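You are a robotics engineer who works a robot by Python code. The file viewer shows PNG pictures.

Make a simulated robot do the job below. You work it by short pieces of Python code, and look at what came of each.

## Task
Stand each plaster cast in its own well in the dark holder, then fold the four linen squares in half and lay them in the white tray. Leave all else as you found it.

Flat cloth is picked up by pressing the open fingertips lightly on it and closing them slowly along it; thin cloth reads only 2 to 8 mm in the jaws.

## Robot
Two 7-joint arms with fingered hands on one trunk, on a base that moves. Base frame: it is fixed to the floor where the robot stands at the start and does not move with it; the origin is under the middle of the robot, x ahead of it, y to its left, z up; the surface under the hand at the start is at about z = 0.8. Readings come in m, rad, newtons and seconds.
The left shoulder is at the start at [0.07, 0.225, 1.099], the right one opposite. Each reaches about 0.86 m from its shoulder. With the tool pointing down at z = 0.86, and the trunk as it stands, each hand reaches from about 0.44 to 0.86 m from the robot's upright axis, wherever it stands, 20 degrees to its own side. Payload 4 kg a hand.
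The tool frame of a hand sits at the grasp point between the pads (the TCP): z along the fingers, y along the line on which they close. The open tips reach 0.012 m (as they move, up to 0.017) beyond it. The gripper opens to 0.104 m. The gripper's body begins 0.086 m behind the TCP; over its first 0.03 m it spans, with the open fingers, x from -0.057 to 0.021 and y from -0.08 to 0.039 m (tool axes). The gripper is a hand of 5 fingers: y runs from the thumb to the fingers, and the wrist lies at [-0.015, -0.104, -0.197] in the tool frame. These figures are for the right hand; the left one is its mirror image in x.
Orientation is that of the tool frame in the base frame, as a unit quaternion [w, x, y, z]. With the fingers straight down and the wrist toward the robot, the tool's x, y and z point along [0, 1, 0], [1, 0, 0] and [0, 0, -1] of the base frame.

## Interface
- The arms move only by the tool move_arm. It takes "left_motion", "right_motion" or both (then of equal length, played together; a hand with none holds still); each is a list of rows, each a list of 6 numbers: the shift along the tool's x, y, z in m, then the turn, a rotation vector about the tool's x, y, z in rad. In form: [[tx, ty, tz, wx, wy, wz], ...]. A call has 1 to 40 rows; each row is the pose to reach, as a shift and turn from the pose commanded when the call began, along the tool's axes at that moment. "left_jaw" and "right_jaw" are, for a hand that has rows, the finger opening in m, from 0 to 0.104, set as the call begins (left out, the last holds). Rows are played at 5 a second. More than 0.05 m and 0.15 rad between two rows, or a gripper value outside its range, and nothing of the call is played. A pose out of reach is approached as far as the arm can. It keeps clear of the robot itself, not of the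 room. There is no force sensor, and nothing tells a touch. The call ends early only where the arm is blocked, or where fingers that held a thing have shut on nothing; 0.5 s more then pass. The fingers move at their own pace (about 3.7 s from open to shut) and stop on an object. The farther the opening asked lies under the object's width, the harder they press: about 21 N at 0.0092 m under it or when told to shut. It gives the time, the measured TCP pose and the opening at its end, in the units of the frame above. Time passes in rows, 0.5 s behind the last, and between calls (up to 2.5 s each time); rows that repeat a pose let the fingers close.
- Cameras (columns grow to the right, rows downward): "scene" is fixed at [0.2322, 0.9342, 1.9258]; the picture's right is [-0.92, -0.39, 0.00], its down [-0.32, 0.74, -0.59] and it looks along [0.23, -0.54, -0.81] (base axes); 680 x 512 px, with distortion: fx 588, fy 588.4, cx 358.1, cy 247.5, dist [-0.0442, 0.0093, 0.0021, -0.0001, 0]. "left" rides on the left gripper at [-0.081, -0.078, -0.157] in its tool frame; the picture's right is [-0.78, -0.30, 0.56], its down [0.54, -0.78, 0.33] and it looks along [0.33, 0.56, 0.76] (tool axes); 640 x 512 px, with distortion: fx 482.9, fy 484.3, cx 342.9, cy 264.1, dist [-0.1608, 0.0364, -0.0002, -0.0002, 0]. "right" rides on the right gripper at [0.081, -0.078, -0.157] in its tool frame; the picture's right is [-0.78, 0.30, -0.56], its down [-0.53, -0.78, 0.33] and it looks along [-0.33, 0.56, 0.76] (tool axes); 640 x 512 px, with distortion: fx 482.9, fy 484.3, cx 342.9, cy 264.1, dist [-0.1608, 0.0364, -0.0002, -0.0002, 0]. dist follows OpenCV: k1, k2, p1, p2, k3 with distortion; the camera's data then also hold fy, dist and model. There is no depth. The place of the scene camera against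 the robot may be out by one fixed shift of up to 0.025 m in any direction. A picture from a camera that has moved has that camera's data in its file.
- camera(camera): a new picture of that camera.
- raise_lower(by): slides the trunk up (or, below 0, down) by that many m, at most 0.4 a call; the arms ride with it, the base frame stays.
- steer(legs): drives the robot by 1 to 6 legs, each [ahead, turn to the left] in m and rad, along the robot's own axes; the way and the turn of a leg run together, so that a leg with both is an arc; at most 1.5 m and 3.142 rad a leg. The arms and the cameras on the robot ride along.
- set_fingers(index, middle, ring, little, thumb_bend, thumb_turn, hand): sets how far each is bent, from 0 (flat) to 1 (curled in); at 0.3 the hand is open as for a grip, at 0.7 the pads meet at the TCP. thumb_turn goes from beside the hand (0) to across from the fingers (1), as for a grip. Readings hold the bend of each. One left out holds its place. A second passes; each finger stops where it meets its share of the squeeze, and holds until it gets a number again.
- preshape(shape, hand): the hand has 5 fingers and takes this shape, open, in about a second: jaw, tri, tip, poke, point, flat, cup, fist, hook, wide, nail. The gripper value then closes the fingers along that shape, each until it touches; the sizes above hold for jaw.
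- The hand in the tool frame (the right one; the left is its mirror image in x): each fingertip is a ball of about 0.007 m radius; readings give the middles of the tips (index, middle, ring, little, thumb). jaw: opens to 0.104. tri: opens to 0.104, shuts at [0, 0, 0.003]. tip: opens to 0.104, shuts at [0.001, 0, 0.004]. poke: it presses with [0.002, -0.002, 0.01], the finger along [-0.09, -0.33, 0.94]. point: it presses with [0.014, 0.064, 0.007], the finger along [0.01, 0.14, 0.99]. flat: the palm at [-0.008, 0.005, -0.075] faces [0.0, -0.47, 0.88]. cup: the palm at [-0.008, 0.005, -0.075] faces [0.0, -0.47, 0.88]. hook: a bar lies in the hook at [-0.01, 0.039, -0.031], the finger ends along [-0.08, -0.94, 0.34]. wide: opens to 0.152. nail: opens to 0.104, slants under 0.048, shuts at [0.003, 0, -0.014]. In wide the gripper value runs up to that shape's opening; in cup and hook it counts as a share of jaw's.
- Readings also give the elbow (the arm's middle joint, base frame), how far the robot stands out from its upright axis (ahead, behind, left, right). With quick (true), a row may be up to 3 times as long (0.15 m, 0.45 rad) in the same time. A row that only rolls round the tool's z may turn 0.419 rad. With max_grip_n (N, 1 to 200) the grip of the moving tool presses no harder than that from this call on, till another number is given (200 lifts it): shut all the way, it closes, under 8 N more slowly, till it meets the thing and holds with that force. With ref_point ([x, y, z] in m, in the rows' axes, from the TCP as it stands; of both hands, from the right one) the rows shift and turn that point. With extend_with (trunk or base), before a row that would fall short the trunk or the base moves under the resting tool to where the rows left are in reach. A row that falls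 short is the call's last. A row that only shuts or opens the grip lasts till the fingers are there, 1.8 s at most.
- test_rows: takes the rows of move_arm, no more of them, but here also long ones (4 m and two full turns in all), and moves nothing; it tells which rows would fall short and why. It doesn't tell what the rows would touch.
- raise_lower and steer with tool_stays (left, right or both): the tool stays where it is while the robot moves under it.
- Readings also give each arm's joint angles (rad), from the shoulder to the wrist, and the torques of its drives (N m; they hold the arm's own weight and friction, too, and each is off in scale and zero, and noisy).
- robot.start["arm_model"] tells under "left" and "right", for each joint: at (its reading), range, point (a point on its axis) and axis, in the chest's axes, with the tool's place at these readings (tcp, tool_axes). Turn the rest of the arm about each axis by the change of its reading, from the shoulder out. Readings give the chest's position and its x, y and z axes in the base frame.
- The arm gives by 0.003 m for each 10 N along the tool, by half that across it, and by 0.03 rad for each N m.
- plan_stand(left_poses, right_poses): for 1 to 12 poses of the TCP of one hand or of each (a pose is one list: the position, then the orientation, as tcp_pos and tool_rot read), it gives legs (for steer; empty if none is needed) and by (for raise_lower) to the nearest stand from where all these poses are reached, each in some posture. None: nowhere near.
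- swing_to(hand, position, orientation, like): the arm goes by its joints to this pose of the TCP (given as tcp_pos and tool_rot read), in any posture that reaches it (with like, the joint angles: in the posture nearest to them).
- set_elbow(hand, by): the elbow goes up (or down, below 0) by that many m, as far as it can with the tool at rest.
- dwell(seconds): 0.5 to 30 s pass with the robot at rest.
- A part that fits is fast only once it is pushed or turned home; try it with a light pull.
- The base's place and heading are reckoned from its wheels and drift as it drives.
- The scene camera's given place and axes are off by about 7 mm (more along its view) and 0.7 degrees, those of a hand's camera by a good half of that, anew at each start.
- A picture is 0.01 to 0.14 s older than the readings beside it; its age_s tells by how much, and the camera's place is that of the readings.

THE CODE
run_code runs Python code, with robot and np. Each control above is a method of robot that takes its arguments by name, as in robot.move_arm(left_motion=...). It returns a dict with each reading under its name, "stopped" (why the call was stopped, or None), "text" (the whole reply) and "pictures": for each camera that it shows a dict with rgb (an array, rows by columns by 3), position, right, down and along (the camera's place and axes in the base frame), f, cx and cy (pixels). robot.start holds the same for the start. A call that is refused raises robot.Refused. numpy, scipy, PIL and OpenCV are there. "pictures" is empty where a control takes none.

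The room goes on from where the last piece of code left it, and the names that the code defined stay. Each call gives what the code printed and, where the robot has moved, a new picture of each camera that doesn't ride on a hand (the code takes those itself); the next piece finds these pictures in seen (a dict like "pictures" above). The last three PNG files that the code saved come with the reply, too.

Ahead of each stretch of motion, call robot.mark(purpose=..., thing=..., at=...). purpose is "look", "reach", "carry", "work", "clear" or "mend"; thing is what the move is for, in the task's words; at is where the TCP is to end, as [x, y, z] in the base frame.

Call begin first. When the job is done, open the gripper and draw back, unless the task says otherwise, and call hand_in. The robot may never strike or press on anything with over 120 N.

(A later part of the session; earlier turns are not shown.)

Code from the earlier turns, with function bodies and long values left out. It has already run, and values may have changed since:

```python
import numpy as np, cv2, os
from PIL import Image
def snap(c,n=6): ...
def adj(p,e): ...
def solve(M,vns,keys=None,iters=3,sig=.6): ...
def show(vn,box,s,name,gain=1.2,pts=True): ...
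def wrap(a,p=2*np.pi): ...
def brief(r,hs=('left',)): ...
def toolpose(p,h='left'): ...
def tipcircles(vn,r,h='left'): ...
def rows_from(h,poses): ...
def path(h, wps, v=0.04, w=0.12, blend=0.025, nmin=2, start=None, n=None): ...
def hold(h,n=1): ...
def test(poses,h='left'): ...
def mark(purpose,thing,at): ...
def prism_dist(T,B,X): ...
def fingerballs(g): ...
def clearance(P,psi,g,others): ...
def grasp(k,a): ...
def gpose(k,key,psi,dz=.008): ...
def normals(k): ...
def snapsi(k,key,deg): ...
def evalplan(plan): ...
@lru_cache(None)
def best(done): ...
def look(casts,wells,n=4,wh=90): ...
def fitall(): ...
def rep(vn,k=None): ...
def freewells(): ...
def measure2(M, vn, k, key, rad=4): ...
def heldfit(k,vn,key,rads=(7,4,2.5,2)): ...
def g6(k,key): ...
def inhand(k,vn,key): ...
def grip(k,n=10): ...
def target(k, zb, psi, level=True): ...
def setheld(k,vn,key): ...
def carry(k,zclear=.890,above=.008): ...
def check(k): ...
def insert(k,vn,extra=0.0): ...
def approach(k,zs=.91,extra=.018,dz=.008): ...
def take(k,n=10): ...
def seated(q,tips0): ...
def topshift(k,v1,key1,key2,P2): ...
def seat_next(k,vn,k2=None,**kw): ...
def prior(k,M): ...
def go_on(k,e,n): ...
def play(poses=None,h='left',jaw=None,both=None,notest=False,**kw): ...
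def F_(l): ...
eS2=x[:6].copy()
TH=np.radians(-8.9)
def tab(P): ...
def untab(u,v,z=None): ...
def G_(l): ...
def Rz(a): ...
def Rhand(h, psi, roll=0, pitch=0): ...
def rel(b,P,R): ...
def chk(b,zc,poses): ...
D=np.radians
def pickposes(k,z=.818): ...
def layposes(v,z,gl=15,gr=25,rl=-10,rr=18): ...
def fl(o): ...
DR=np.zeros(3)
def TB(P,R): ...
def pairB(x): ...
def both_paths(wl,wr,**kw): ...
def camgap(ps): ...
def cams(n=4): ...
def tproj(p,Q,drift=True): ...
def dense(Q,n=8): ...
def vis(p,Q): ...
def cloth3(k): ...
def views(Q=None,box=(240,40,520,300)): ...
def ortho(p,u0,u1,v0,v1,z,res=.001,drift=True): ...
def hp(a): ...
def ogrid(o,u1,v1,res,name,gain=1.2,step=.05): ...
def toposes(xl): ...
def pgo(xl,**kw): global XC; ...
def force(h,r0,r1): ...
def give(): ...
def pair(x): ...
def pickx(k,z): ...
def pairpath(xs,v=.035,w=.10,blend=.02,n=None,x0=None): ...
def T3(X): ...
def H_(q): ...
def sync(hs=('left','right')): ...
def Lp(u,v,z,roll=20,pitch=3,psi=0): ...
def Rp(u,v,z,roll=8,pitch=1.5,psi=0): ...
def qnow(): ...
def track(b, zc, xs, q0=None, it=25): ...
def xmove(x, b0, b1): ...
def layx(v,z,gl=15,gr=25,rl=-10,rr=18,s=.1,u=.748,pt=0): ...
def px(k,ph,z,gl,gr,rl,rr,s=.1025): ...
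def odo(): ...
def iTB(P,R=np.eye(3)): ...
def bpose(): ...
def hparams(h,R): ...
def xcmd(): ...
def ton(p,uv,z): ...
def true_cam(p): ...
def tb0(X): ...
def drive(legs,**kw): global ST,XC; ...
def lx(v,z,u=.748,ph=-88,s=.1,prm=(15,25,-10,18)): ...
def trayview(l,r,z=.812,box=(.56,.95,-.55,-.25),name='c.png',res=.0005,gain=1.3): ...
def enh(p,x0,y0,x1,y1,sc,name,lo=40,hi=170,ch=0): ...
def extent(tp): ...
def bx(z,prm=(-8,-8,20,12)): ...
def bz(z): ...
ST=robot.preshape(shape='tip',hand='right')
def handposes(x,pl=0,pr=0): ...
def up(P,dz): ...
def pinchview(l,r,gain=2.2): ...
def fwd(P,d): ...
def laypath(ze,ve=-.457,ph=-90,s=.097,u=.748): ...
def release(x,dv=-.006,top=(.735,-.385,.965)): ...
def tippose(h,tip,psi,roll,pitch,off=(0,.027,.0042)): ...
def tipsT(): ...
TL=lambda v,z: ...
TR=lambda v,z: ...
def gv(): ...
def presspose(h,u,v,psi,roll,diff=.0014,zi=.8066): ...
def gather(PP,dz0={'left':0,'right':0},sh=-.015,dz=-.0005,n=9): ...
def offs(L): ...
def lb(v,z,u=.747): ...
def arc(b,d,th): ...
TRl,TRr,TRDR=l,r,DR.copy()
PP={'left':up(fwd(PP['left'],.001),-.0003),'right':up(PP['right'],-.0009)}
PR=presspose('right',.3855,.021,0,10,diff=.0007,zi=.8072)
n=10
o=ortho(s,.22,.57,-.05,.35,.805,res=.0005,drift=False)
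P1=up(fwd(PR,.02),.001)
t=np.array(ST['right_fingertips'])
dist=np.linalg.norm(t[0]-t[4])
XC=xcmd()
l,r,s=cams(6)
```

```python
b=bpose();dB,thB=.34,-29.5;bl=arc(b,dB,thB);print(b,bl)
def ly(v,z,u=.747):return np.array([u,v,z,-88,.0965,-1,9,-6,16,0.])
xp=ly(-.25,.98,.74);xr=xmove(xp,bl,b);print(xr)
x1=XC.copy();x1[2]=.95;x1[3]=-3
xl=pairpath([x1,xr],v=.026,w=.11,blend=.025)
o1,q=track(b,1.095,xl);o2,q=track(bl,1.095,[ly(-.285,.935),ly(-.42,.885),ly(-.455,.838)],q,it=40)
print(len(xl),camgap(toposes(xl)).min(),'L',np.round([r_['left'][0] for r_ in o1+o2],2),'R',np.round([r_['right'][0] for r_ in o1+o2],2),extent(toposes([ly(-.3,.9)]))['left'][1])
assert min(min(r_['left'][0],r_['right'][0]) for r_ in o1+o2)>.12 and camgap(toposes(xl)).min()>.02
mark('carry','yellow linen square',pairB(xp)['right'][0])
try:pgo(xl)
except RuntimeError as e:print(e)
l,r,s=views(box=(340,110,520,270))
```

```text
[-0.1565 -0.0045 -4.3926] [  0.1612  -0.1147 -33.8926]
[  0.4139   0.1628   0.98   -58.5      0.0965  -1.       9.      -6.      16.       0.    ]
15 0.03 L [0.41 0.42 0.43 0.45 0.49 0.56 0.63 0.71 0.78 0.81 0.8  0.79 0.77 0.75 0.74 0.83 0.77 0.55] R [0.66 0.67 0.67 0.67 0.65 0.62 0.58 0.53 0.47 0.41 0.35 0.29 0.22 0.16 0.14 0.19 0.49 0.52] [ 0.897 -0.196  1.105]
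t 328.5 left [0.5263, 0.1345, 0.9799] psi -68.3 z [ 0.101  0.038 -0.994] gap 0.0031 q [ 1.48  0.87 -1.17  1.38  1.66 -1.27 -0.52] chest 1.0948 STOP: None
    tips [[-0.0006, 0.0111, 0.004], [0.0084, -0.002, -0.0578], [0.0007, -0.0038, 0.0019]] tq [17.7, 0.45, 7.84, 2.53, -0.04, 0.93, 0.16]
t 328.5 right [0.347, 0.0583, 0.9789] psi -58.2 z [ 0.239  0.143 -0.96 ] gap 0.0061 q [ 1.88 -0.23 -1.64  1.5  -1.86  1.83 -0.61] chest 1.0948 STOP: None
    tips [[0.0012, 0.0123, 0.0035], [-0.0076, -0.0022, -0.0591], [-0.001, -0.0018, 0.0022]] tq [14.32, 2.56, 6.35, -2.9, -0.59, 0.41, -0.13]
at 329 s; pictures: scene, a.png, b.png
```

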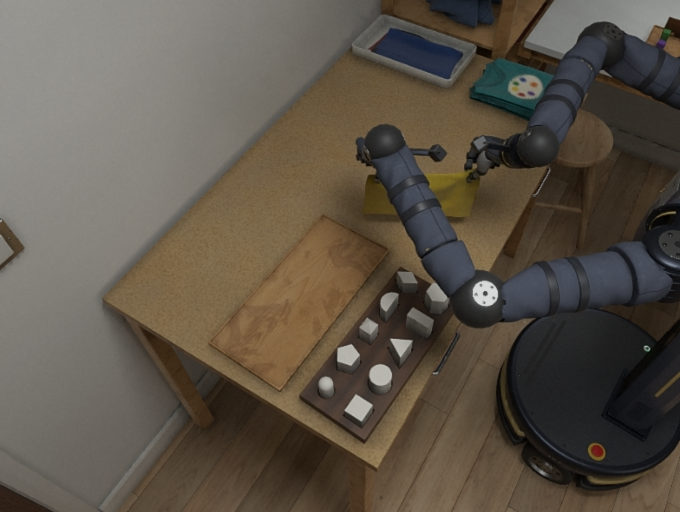

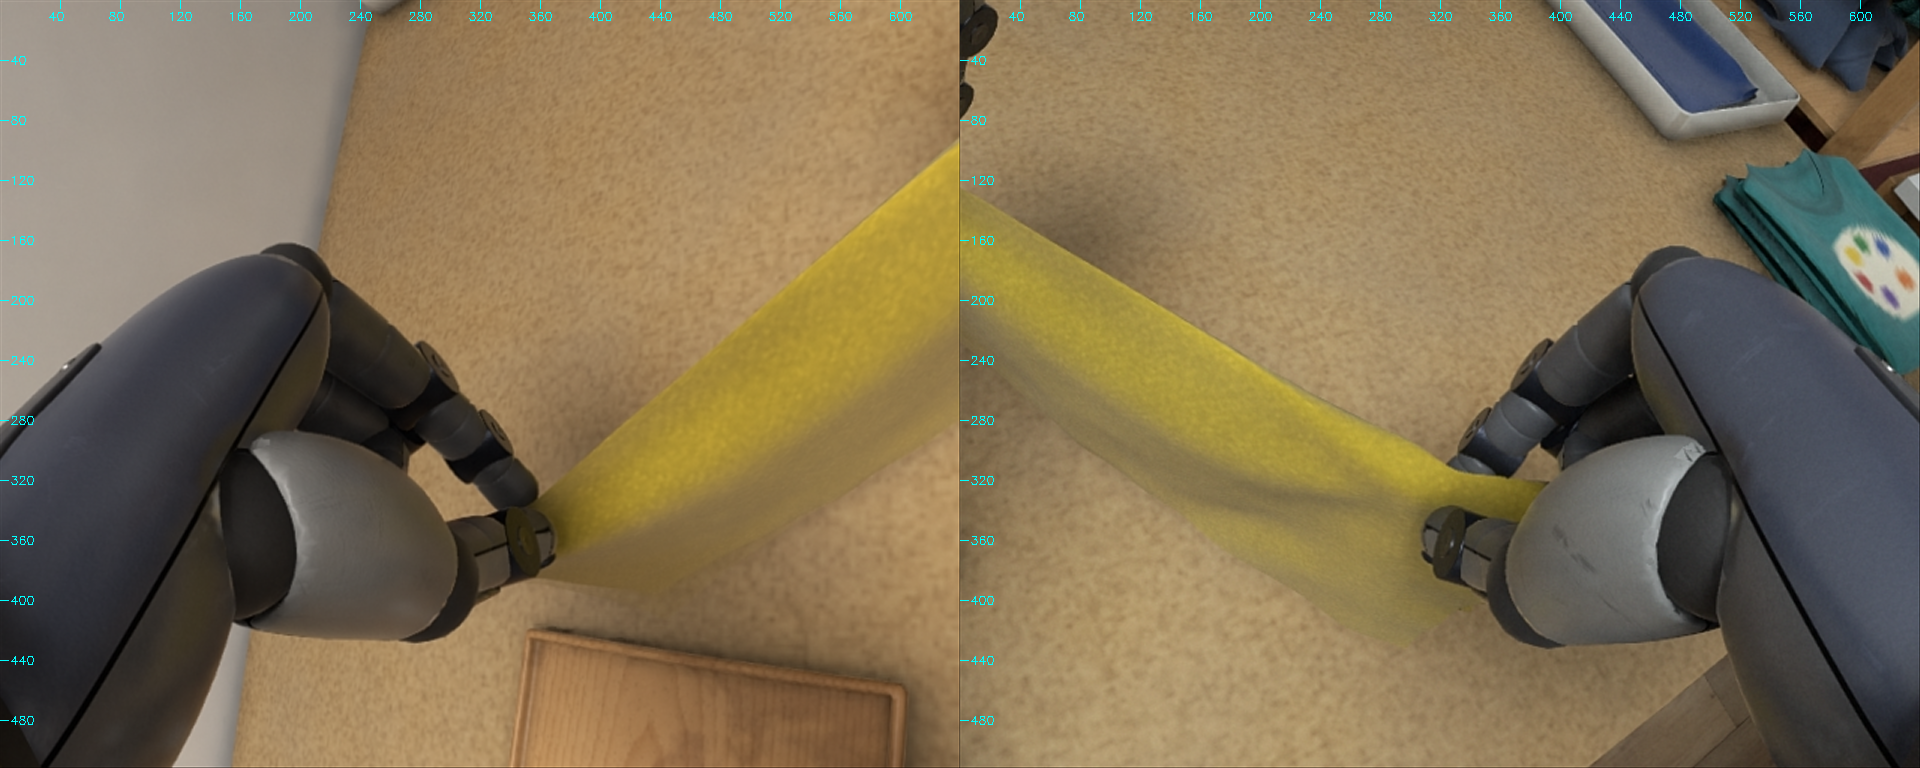

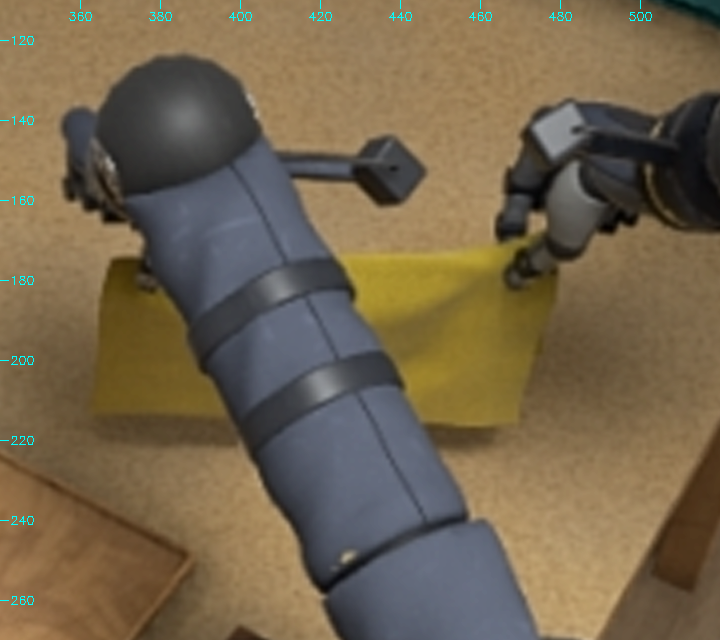

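```python
print(XC,DR,bpose())
```

```text
[  0.4139   0.1628   0.98   -58.5      0.0965  -1.       9.      -6.      16.       0.    ] [ 0.0053 -0.0006  0.    ] [-0.1565 -0.0045 -4.3926]
at 329 s; pictures: none, as the robot has not moved
```

```python
dB=.34;thB=-29.5
mark('carry','yellow linen square',tb0([.74,-.25,.98]) if callable(tb0) else [.69,-.36,.98])
print(tb0([.74,-.25,.98]))
r_=drive([[dB,D(thB)]])
l,r,s=cams()
trayview(l,r,.82)
Image.fromarray(np.hstack([l['rgb'],r['rgb']]).astype(np.uint8)).save('a.png')
print(ST['left_opening'] if 'left_opening' in ST else [k for k in ST])
```

```text
[ 0.7698 -0.1325  0.98  ]
left cmd-meas mm [ 0.8 -2.1  0. ]
right cmd-meas mm [ 3.2 -0.4  0.8]
t 332.3 stop None odo [ 0.1477 -0.1364 -0.745 ] table [  0.162  -0.112 -33.785] XC [  0.744  -0.249   0.98  -87.802   0.096  -1.      9.     -6.     16.      0.   ]
['stopped', 'text', 't', 'left_tcp_pos', 'left_tool_rot', 'left_finger_gap', 'left_shape', 'left_bend', 'left_fingertips', 'left_joint angles', 'left_joint torques', 'left_elbow', 'right_tcp_pos', 'right_tool_rot', 'right_finger_gap', 'right_shape', 'right_bend', 'right_fingertips', 'right_joint angles', 'right_joint torques', 'right_elbow', 'trunk travel left (down, up)', 'robot x, y, heading', 'stands out', 'chest position', 'chest axes', 'pictures']
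at 334 s; pictures: scene, c.png, a.png
```

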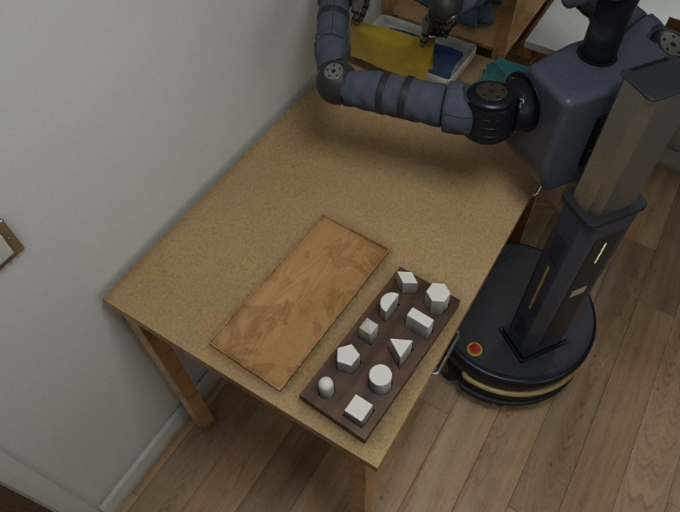

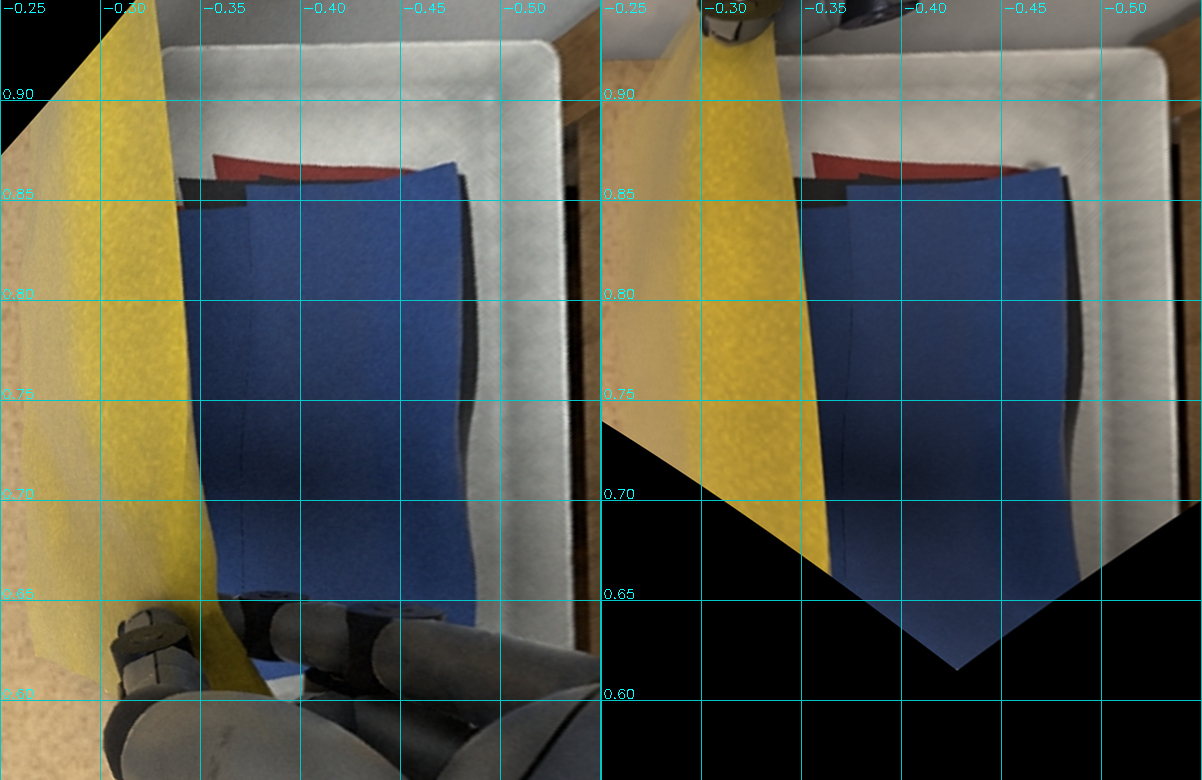

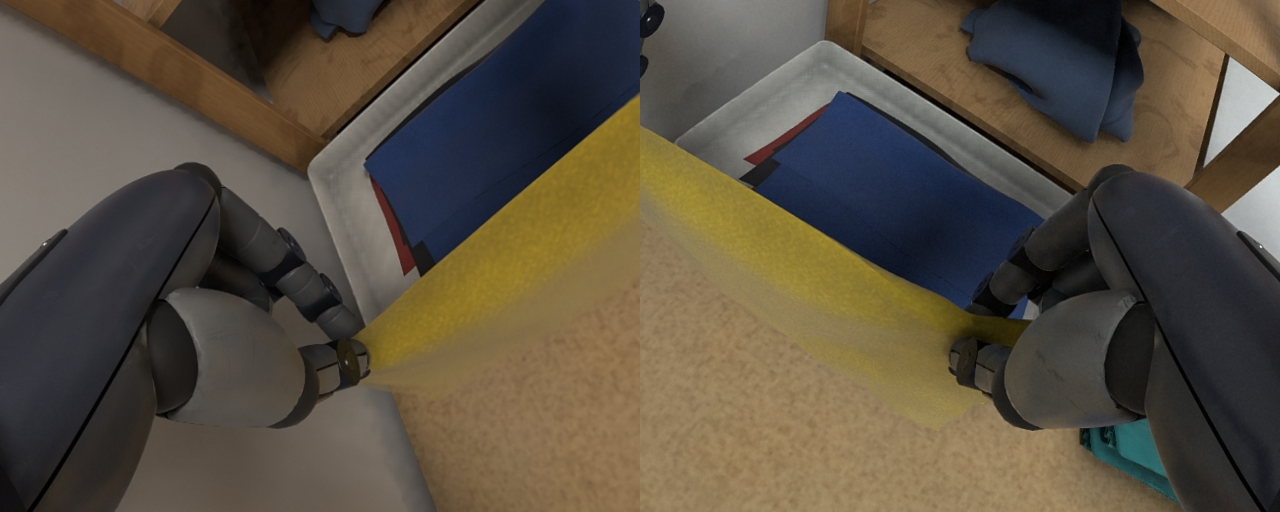

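```python
print(TRDR,DR)
l,r,s=cams()
box=(.80,.95,-.55,-.30);res=.00035
new=np.hstack([ogrid(ortho(c,*box,.82,res),box[1],box[3],res,'c.png',1.3) for c in (r,l)])
DRk=DR.copy();DR=np.array(TRDR)
old=np.hstack([ogrid(ortho(c,*box,.82,res),box[1],box[3],res,'c.png',1.3) for c in (TRr,TRl)])
DR=DRk
Image.fromarray(np.vstack([new,old])).save('c.png')
Image.fromarray(np.hstack([l['rgb'],r['rgb']]).astype(np.uint8)).save('a.png')
```

```text
[ 0.0053 -0.0006  0.    ] [ 0.0053 -0.0006  0.    ]
at 334 s; pictures: c.png, a.png
```

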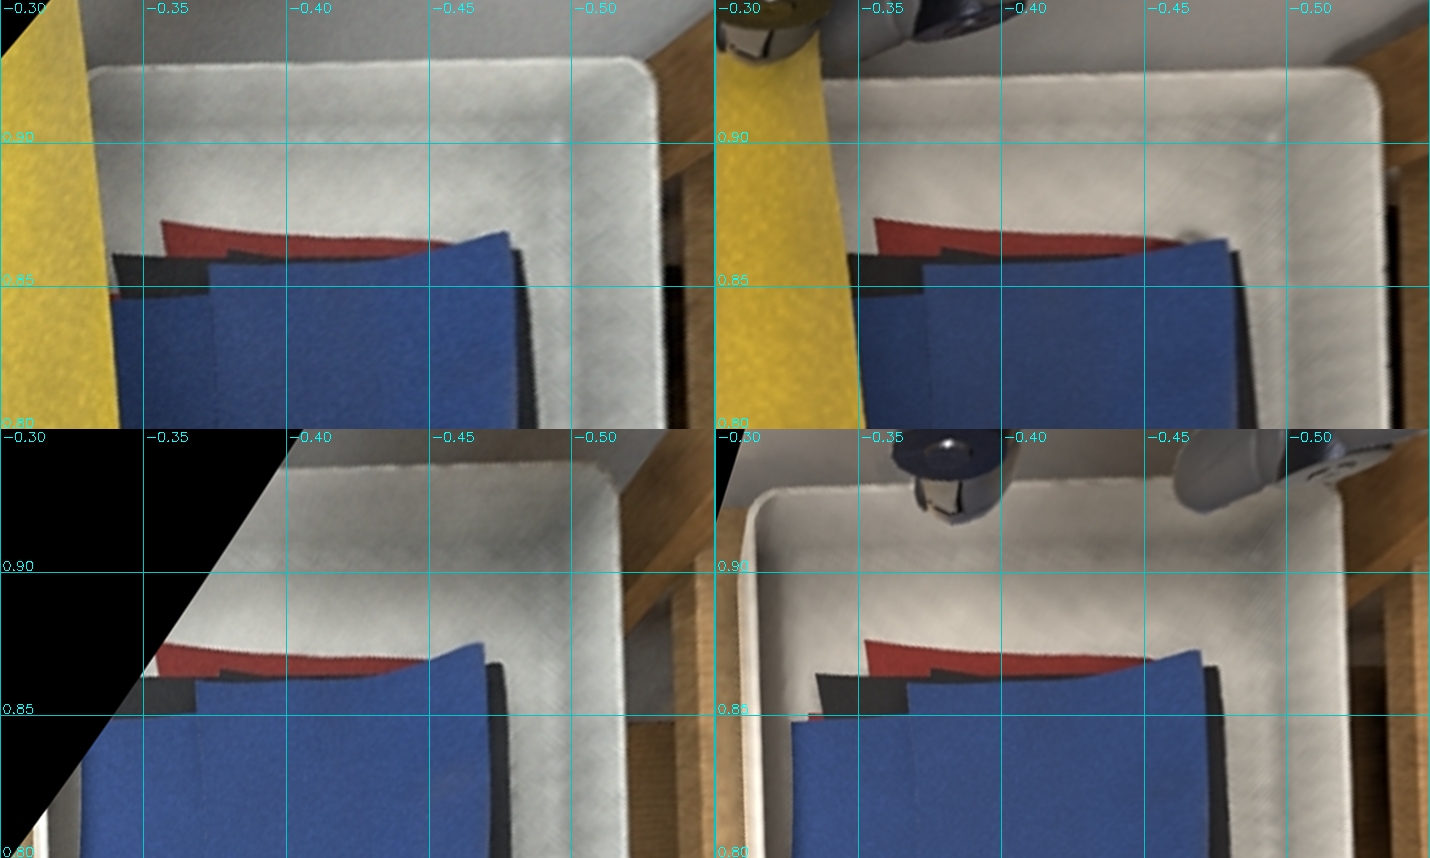

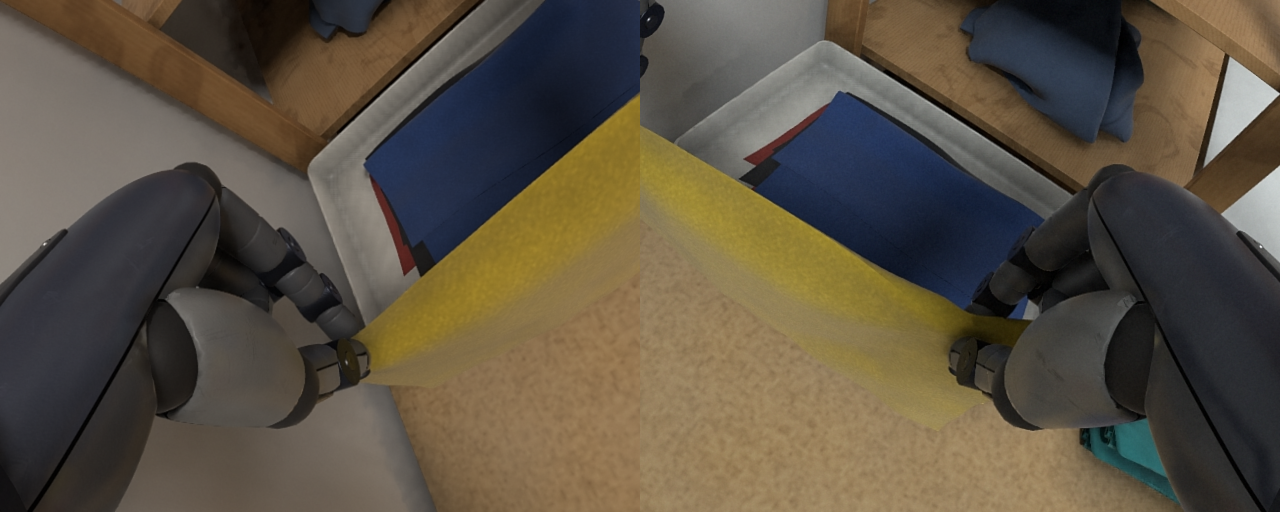

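```python
DR=np.array(DR,float);DR[:2]+=(Rz(TH)@np.array([-.003,-.004,0]))[:2];XC=xcmd();print(XC.round(4))
xl=pairpath([ly(-.285,.935),ly(-.345,.913),ly(-.42,.885),ly(-.45,.840)],v=.022,blend=.015)
print(len(xl))
mark('carry','yellow linen square',TB(xl[-1][:3],np.eye(3))[0])
r_=pgo(xl)
print(r_['stopped']);give();print(tipsT())
l,r,s=cams()
trayview(l,r,.825)
Image.fromarray(np.hstack([l['rgb'],r['rgb']]).astype(np.uint8)).save('a.png')
```

```text
[  0.7466  -0.2452   0.98   -87.8021   0.0965  -1.       9.      -6.      16.       0.    ]
14
t 337.1 left [0.7662, -0.5743, 0.8397] psi -97.5 z [ 0.103 -0.013 -0.995] gap 0.0031 q [ 1.37  0.23 -1.22  0.67  1.51 -1.01 -0.68] chest 1.0953 STOP: None
    tips [[-0.0006, 0.0111, 0.004], [0.0084, -0.002, -0.0578], [0.0007, -0.0038, 0.0019]] tq [23.24, 0.21, 5.77, 4.78, 0.11, 0.9, 0.21]
t 337.1 right [0.5722, -0.5533, 0.8393] psi -87.5 z [ 0.279  0.008 -0.96 ] gap 0.0058 q [ 1.64  0.23 -1.87  1.64 -2.2   1.51 -0.75] chest 1.0953 STOP: None
    tips [[0.0012, 0.0123, 0.0035], [-0.0076, -0.0022, -0.0591], [-0.0005, -0.0005, 0.0021]] tq [17.14, -0.42, 6.87, -1.77, -0.69, 0.34, -0.06]
None
left give mm [ 0.2953  1.5315 -0.3   ] tip z [0.8357 0.8981 0.8379]
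right give mm [-2.1025 -0.6549 -0.7   ] tip z [0.8363 0.8939 0.8371]
{'left': [array([ 0.8436, -0.4562,  0.8357]), array([ 0.8443, -0.4413,  0.8379])], 'right': [array([ 0.6531, -0.466 ,  0.8363]), array([ 0.6486, -0.4538,  0.8371])]}
at 338 s; pictures: scene, c.png, a.png
```

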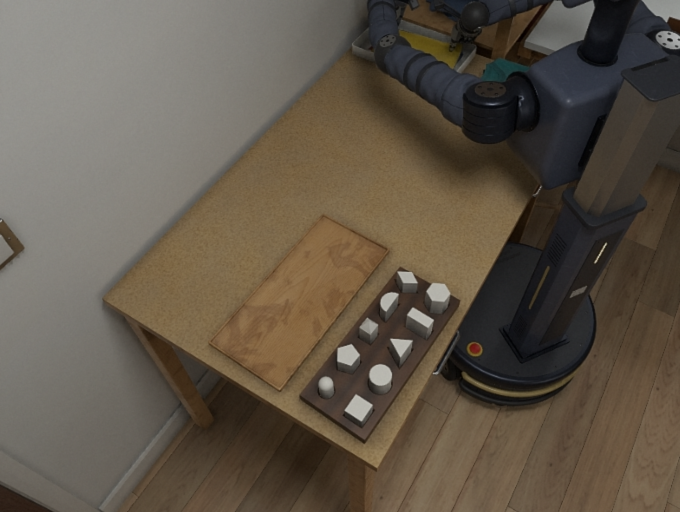

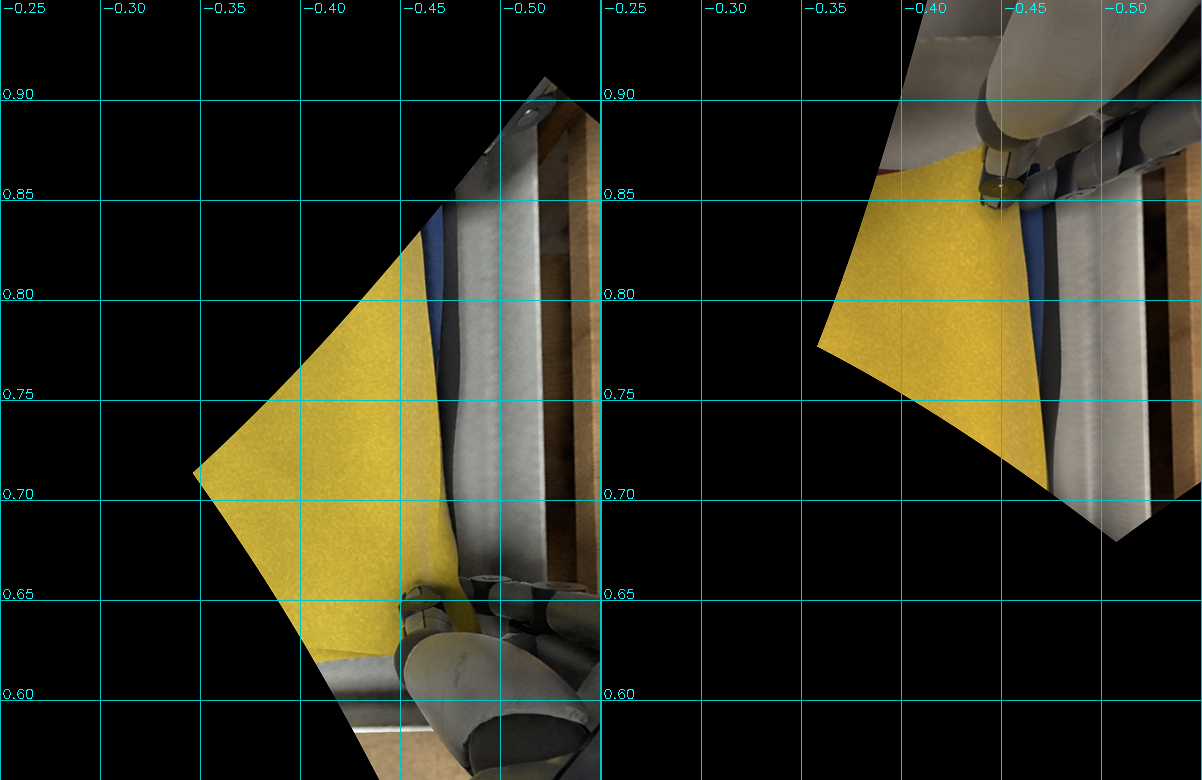

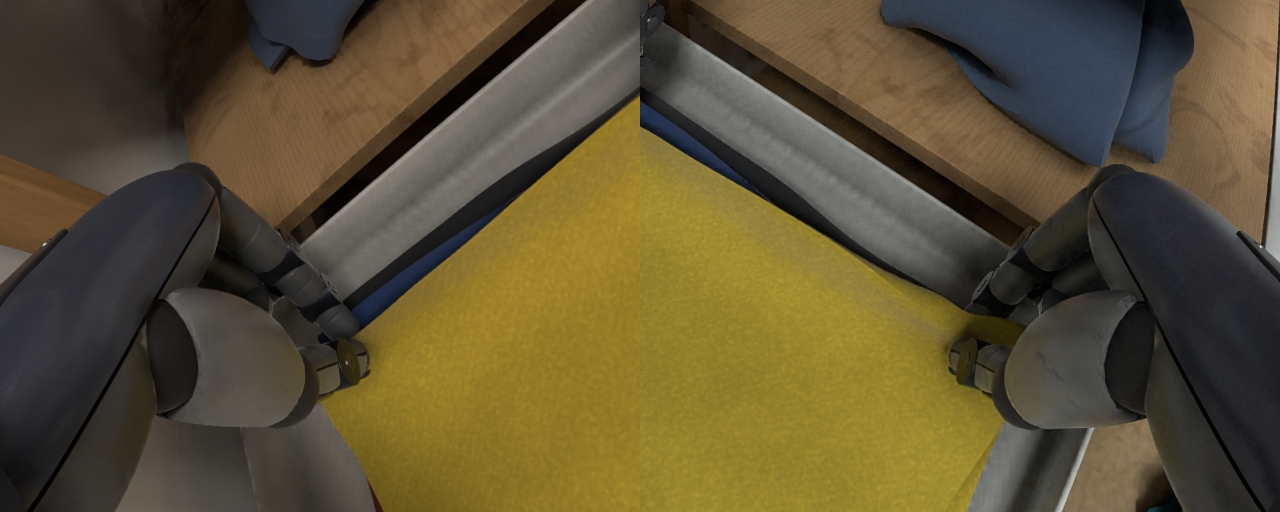

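```python
print(ST['t'],XC.round(4))
s=adj(snap('scene',8),eS2)
im=Image.fromarray(np.clip(s['f32']*1.4,0,255).astype(np.uint8)).crop((335,0,495,100)).resize((1280,800),Image.BICUBIC);im.save('b.png')
box=(.56,.95,-.55,-.25);res=.0005
a=ogrid(ortho(s,*box,.83,res),box[1],box[3],res,'c.png',1.4)
Image.fromarray(a).save('c.png')
```

```text
337.1 [  0.747   -0.45     0.84   -88.       0.0965  -1.       9.      -6.      16.       0.    ]
at 338 s; pictures: b.png, c.png
```

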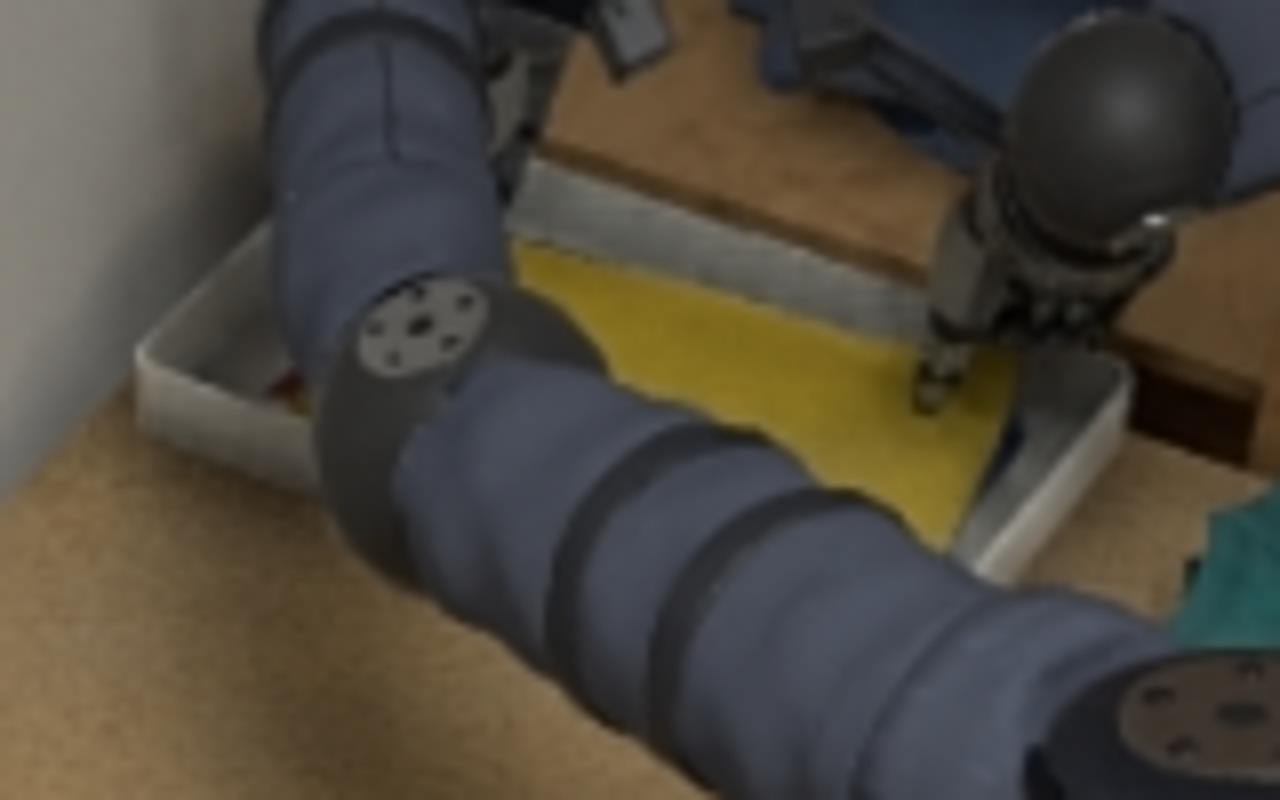

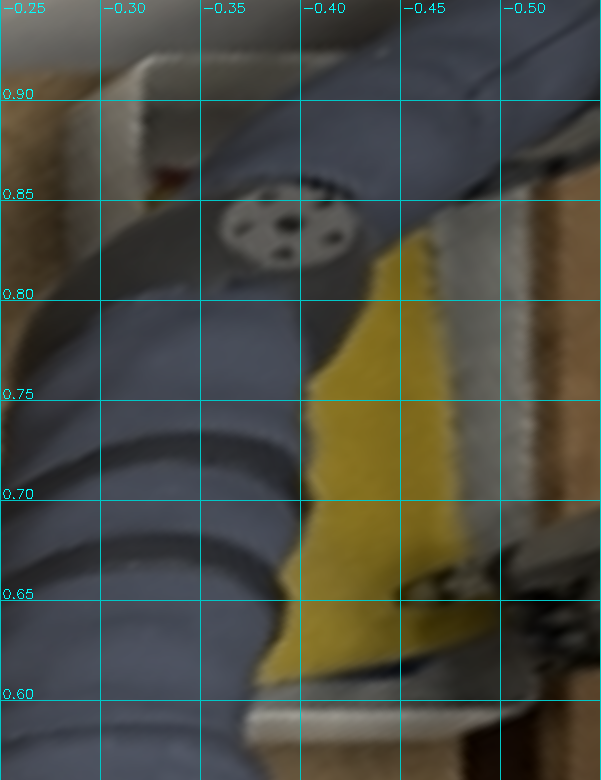

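```python
xl=release(XC,dv=-.005,top=(.725,-.365,.965))
mark('clear','yellow linen square',TB(xl[-1][:3],np.eye(3))[0])
r_=pgo(xl,jaw=.024)
print(r_['stopped'])
l,r,s=cams()
trayview(l,r,.825)
Image.fromarray(np.hstack([l['rgb'],r['rgb']]).astype(np.uint8)).save('a.png')
```

```text
t 340.9 left [0.7573, -0.487, 0.9642] psi -97.5 z [ 0.107 -0.015 -0.994] gap 0.0238 q [ 1.5   0.57 -1.21  1.2   1.54 -1.21 -0.42] chest 1.0954 STOP: None
    tips [[-0.0005, 0.0188, 0.0047], [0.0092, -0.0038, -0.0466], [0.0004, -0.0193, 0.0026]] tq [20.75, -0.53, 7.82, 3.52, 0.07, 0.77, 0.09]
t 340.9 right [0.5629, -0.4653, 0.9641] psi -87.5 z [ 0.279  0.008 -0.96 ] gap 0.0253 q [ 1.83  0.11 -1.68  1.74 -1.96  1.77 -0.7 ] chest 1.0954 STOP: None
    tips [[0.0003, 0.0202, 0.0038], [-0.0087, -0.0047, -0.0478], [-0.0001, -0.0193, 0.0031]] tq [16.35, 0.74, 6.88, -2.05, -0.76, 0.17, -0.1]
None
at 341 s; pictures: scene, c.png, a.png
```

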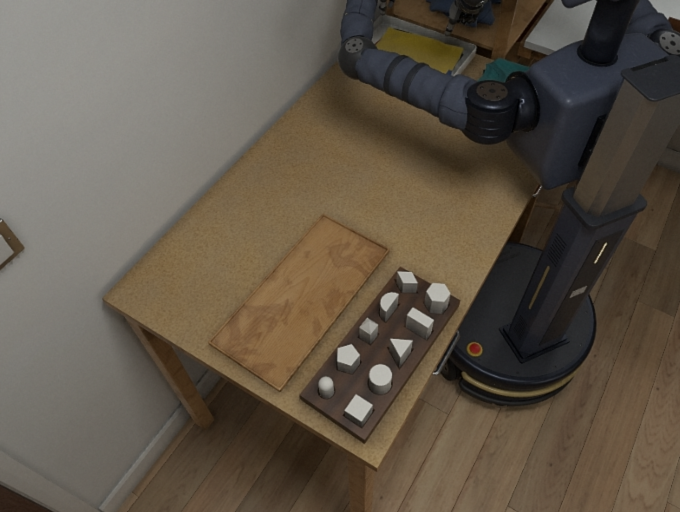

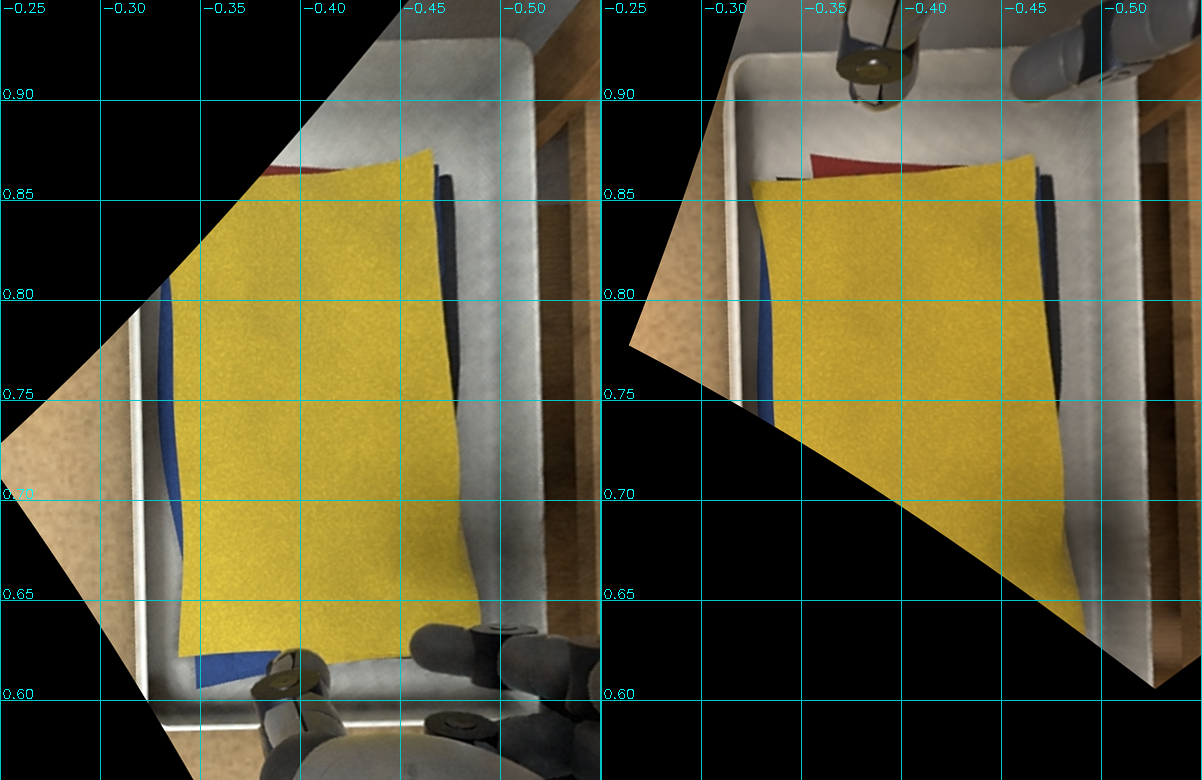

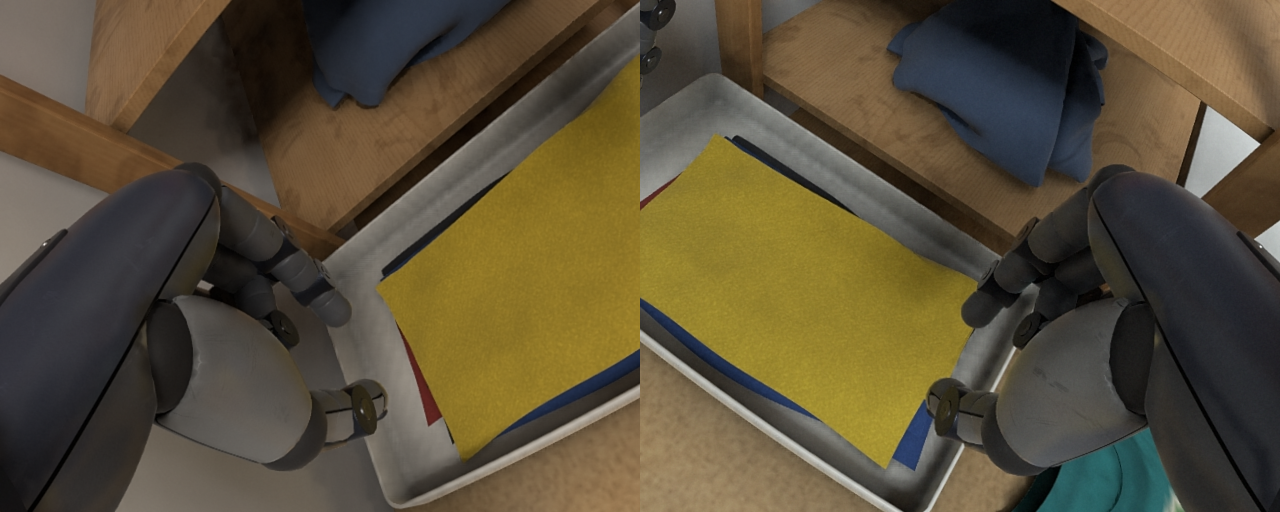

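```python
l,r,s=cams(8)
trayview(l,r,.827,box=(.58,.92,-.53,-.29),res=.00035)
a=Image.fromarray(np.clip(r['f32']*1.5,0,255).astype(np.uint8)).crop((0,100,400,512)).resize((1000,1030),Image.BICUBIC)
b=Image.fromarray(np.clip(l['f32']*1.5,0,255).astype(np.uint8)).crop((340,100,640,512)).resize((750,1030),Image.BICUBIC)
Image.fromarray(np.hstack([np.array(b),np.array(a)])).save('a.png')
```

```text
at 341 s; pictures: c.png, a.png
```

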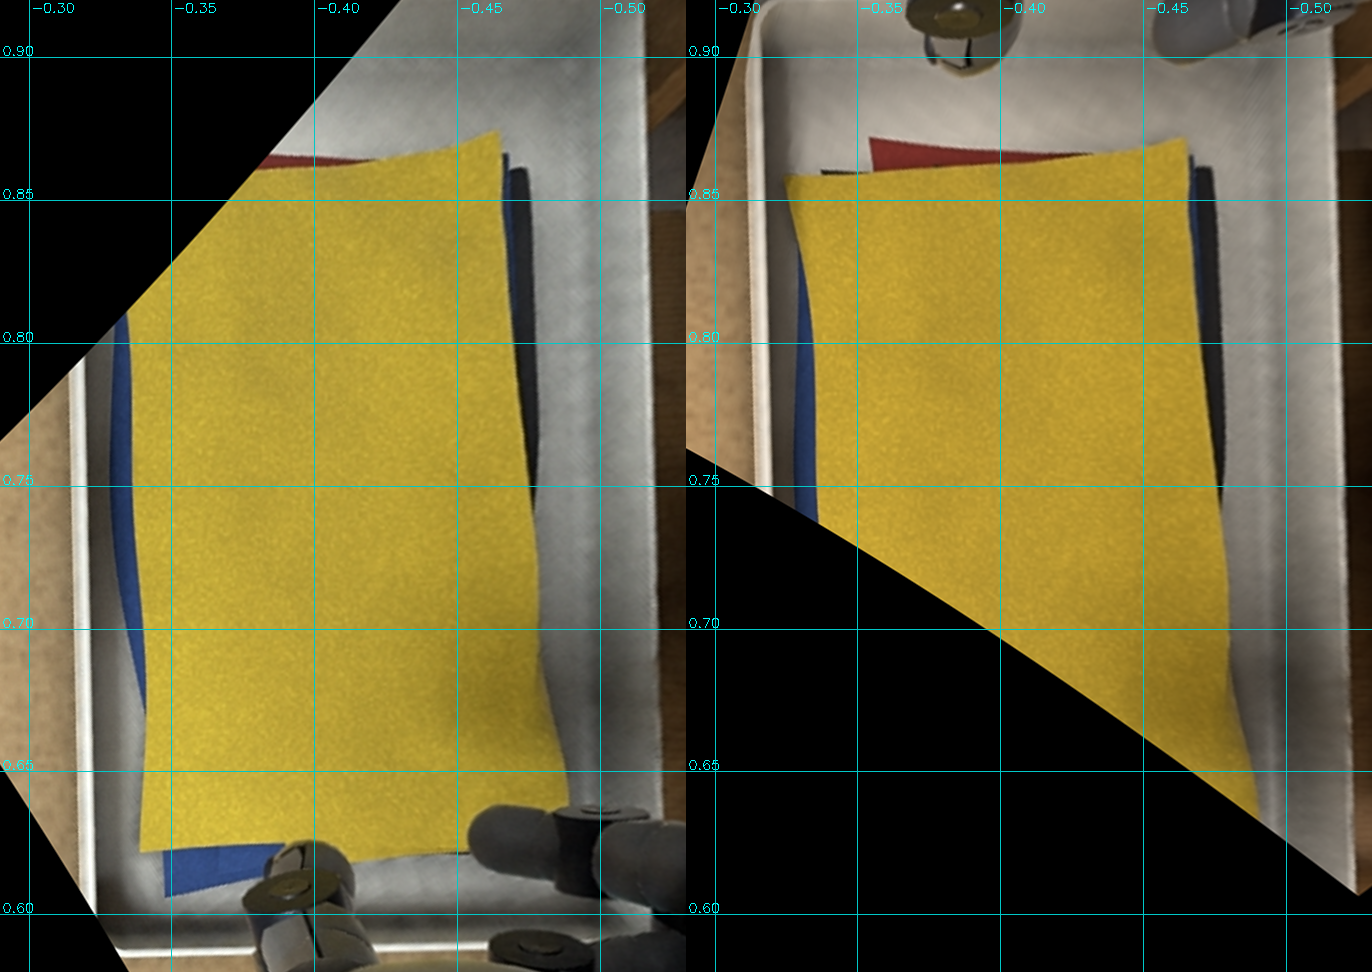

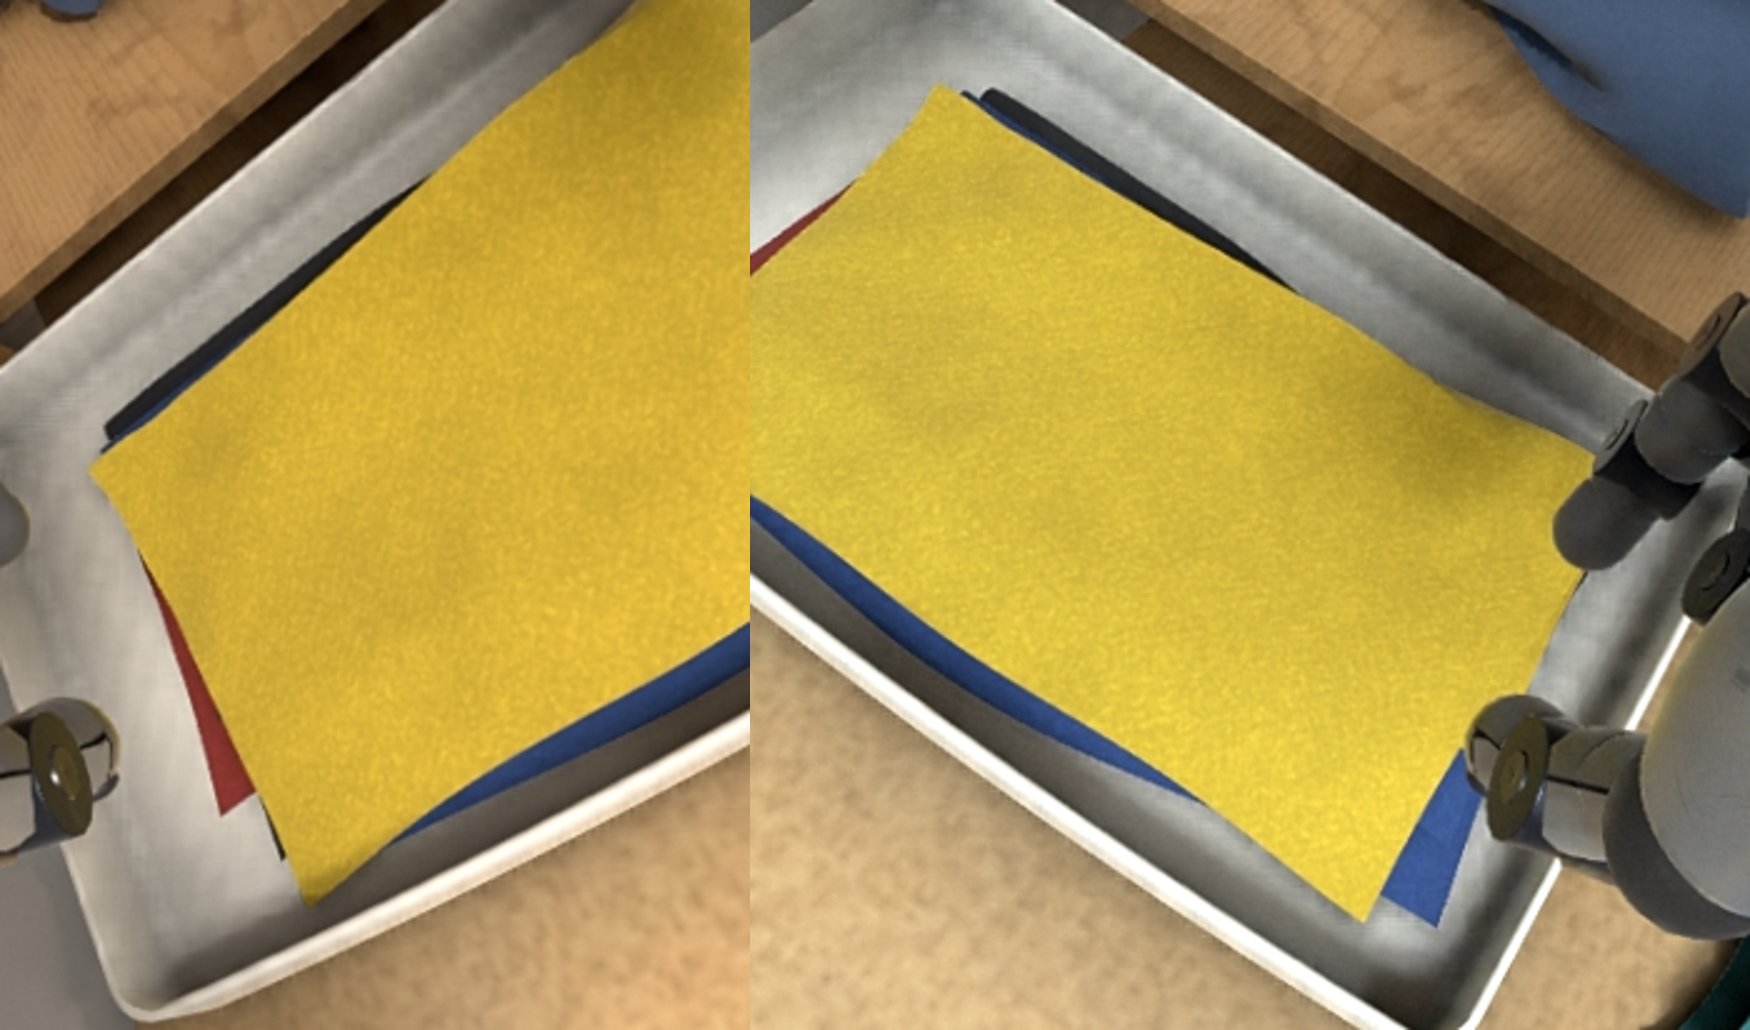

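```python
e=np.array(XC);e[:3]=(.70,-.25,1.04);e[4]=.105
xl=pairpath([e],v=.025)
tp=toposes(xl)
print(len(xl),camgap(tp),extent(tp))
out,_=track(bpose(),1.095,xl);print([(round(o['left'][0],2),round(o['right'][0],2)) for o in out])
ok=min(min(o['left'][0],o['right'][0]) for o in out)>0.02 and camgap(tp).min()>=camgap(tp)[0]-.002
if ok:
    mark('clear','white tray',TB(xl[-1][:3],np.eye(3))[0])
    r_=pgo(xl,jaw=.104);print(r_['stopped'])
    l,r,s=cams(6)
    trayview(l,r,.827)
    Image.fromarray(np.hstack([l['rgb'],r['rgb']]).astype(np.uint8)).save('a.png')
    s0=robot.start['pictures']['scene']['rgb']
    Image.fromarray(np.hstack([s0,np.clip(s['f32'],0,255)]).astype(np.uint8)).resize((2040,768),Image.BICUBIC).save('b.png')
```

```text
8 [0.031 0.033 0.035 0.038 0.04  0.043 0.045 0.046] {'left': (array([ 0.687, -0.426,  0.959]), array([ 0.874, -0.146,  1.245])), 'right': (array([ 0.465, -0.432,  0.959]), array([ 0.661, -0.155,  1.221]))}
[(np.float64(0.79), np.float64(0.35)), (np.float64(0.77), np.float64(0.39)), (np.float64(0.74), np.float64(0.4)), (np.float64(0.72), np.float64(0.36)), (np.float64(0.7), np.float64(0.32)), (np.float64(0.67), np.float64(0.29)), (np.float64(0.65), np.float64(0.26)), (np.float64(0.65), np.float64(0.24))]
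t 342.9 left [0.7583, -0.3699, 1.0398] psi -97.5 z [ 0.107 -0.015 -0.994] gap 0.0983 q [ 1.58  0.88 -1.14  1.48  1.67 -1.37 -0.38] chest 1.0958 STOP: None
    tips [[-0.0003, 0.0586, 0.002], [0.0092, -0.0038, -0.0466], [0.0006, -0.0599, 0.0013]] tq [17.29, -0.86, 7.93, 2.35, 0.09, 0.74, 0.11]
t 342.9 right [0.547, -0.3463, 1.0387] psi -87.6 z [ 0.279  0.006 -0.96 ] gap 0.0927 q [ 2.13 -0.13 -1.62  1.68 -1.61  1.81 -0.53] chest 1.0958 STOP: None
    tips [[0.0004, 0.0582, 0.0026], [-0.0081, -0.004, -0.0465], [0.0004, -0.059, 0.0024]] tq [14.15, 4.4, 5.88, -3.59, -0.61, 0.44, -0.1]
None
at 351 s; pictures: scene, c.png, a.png
```

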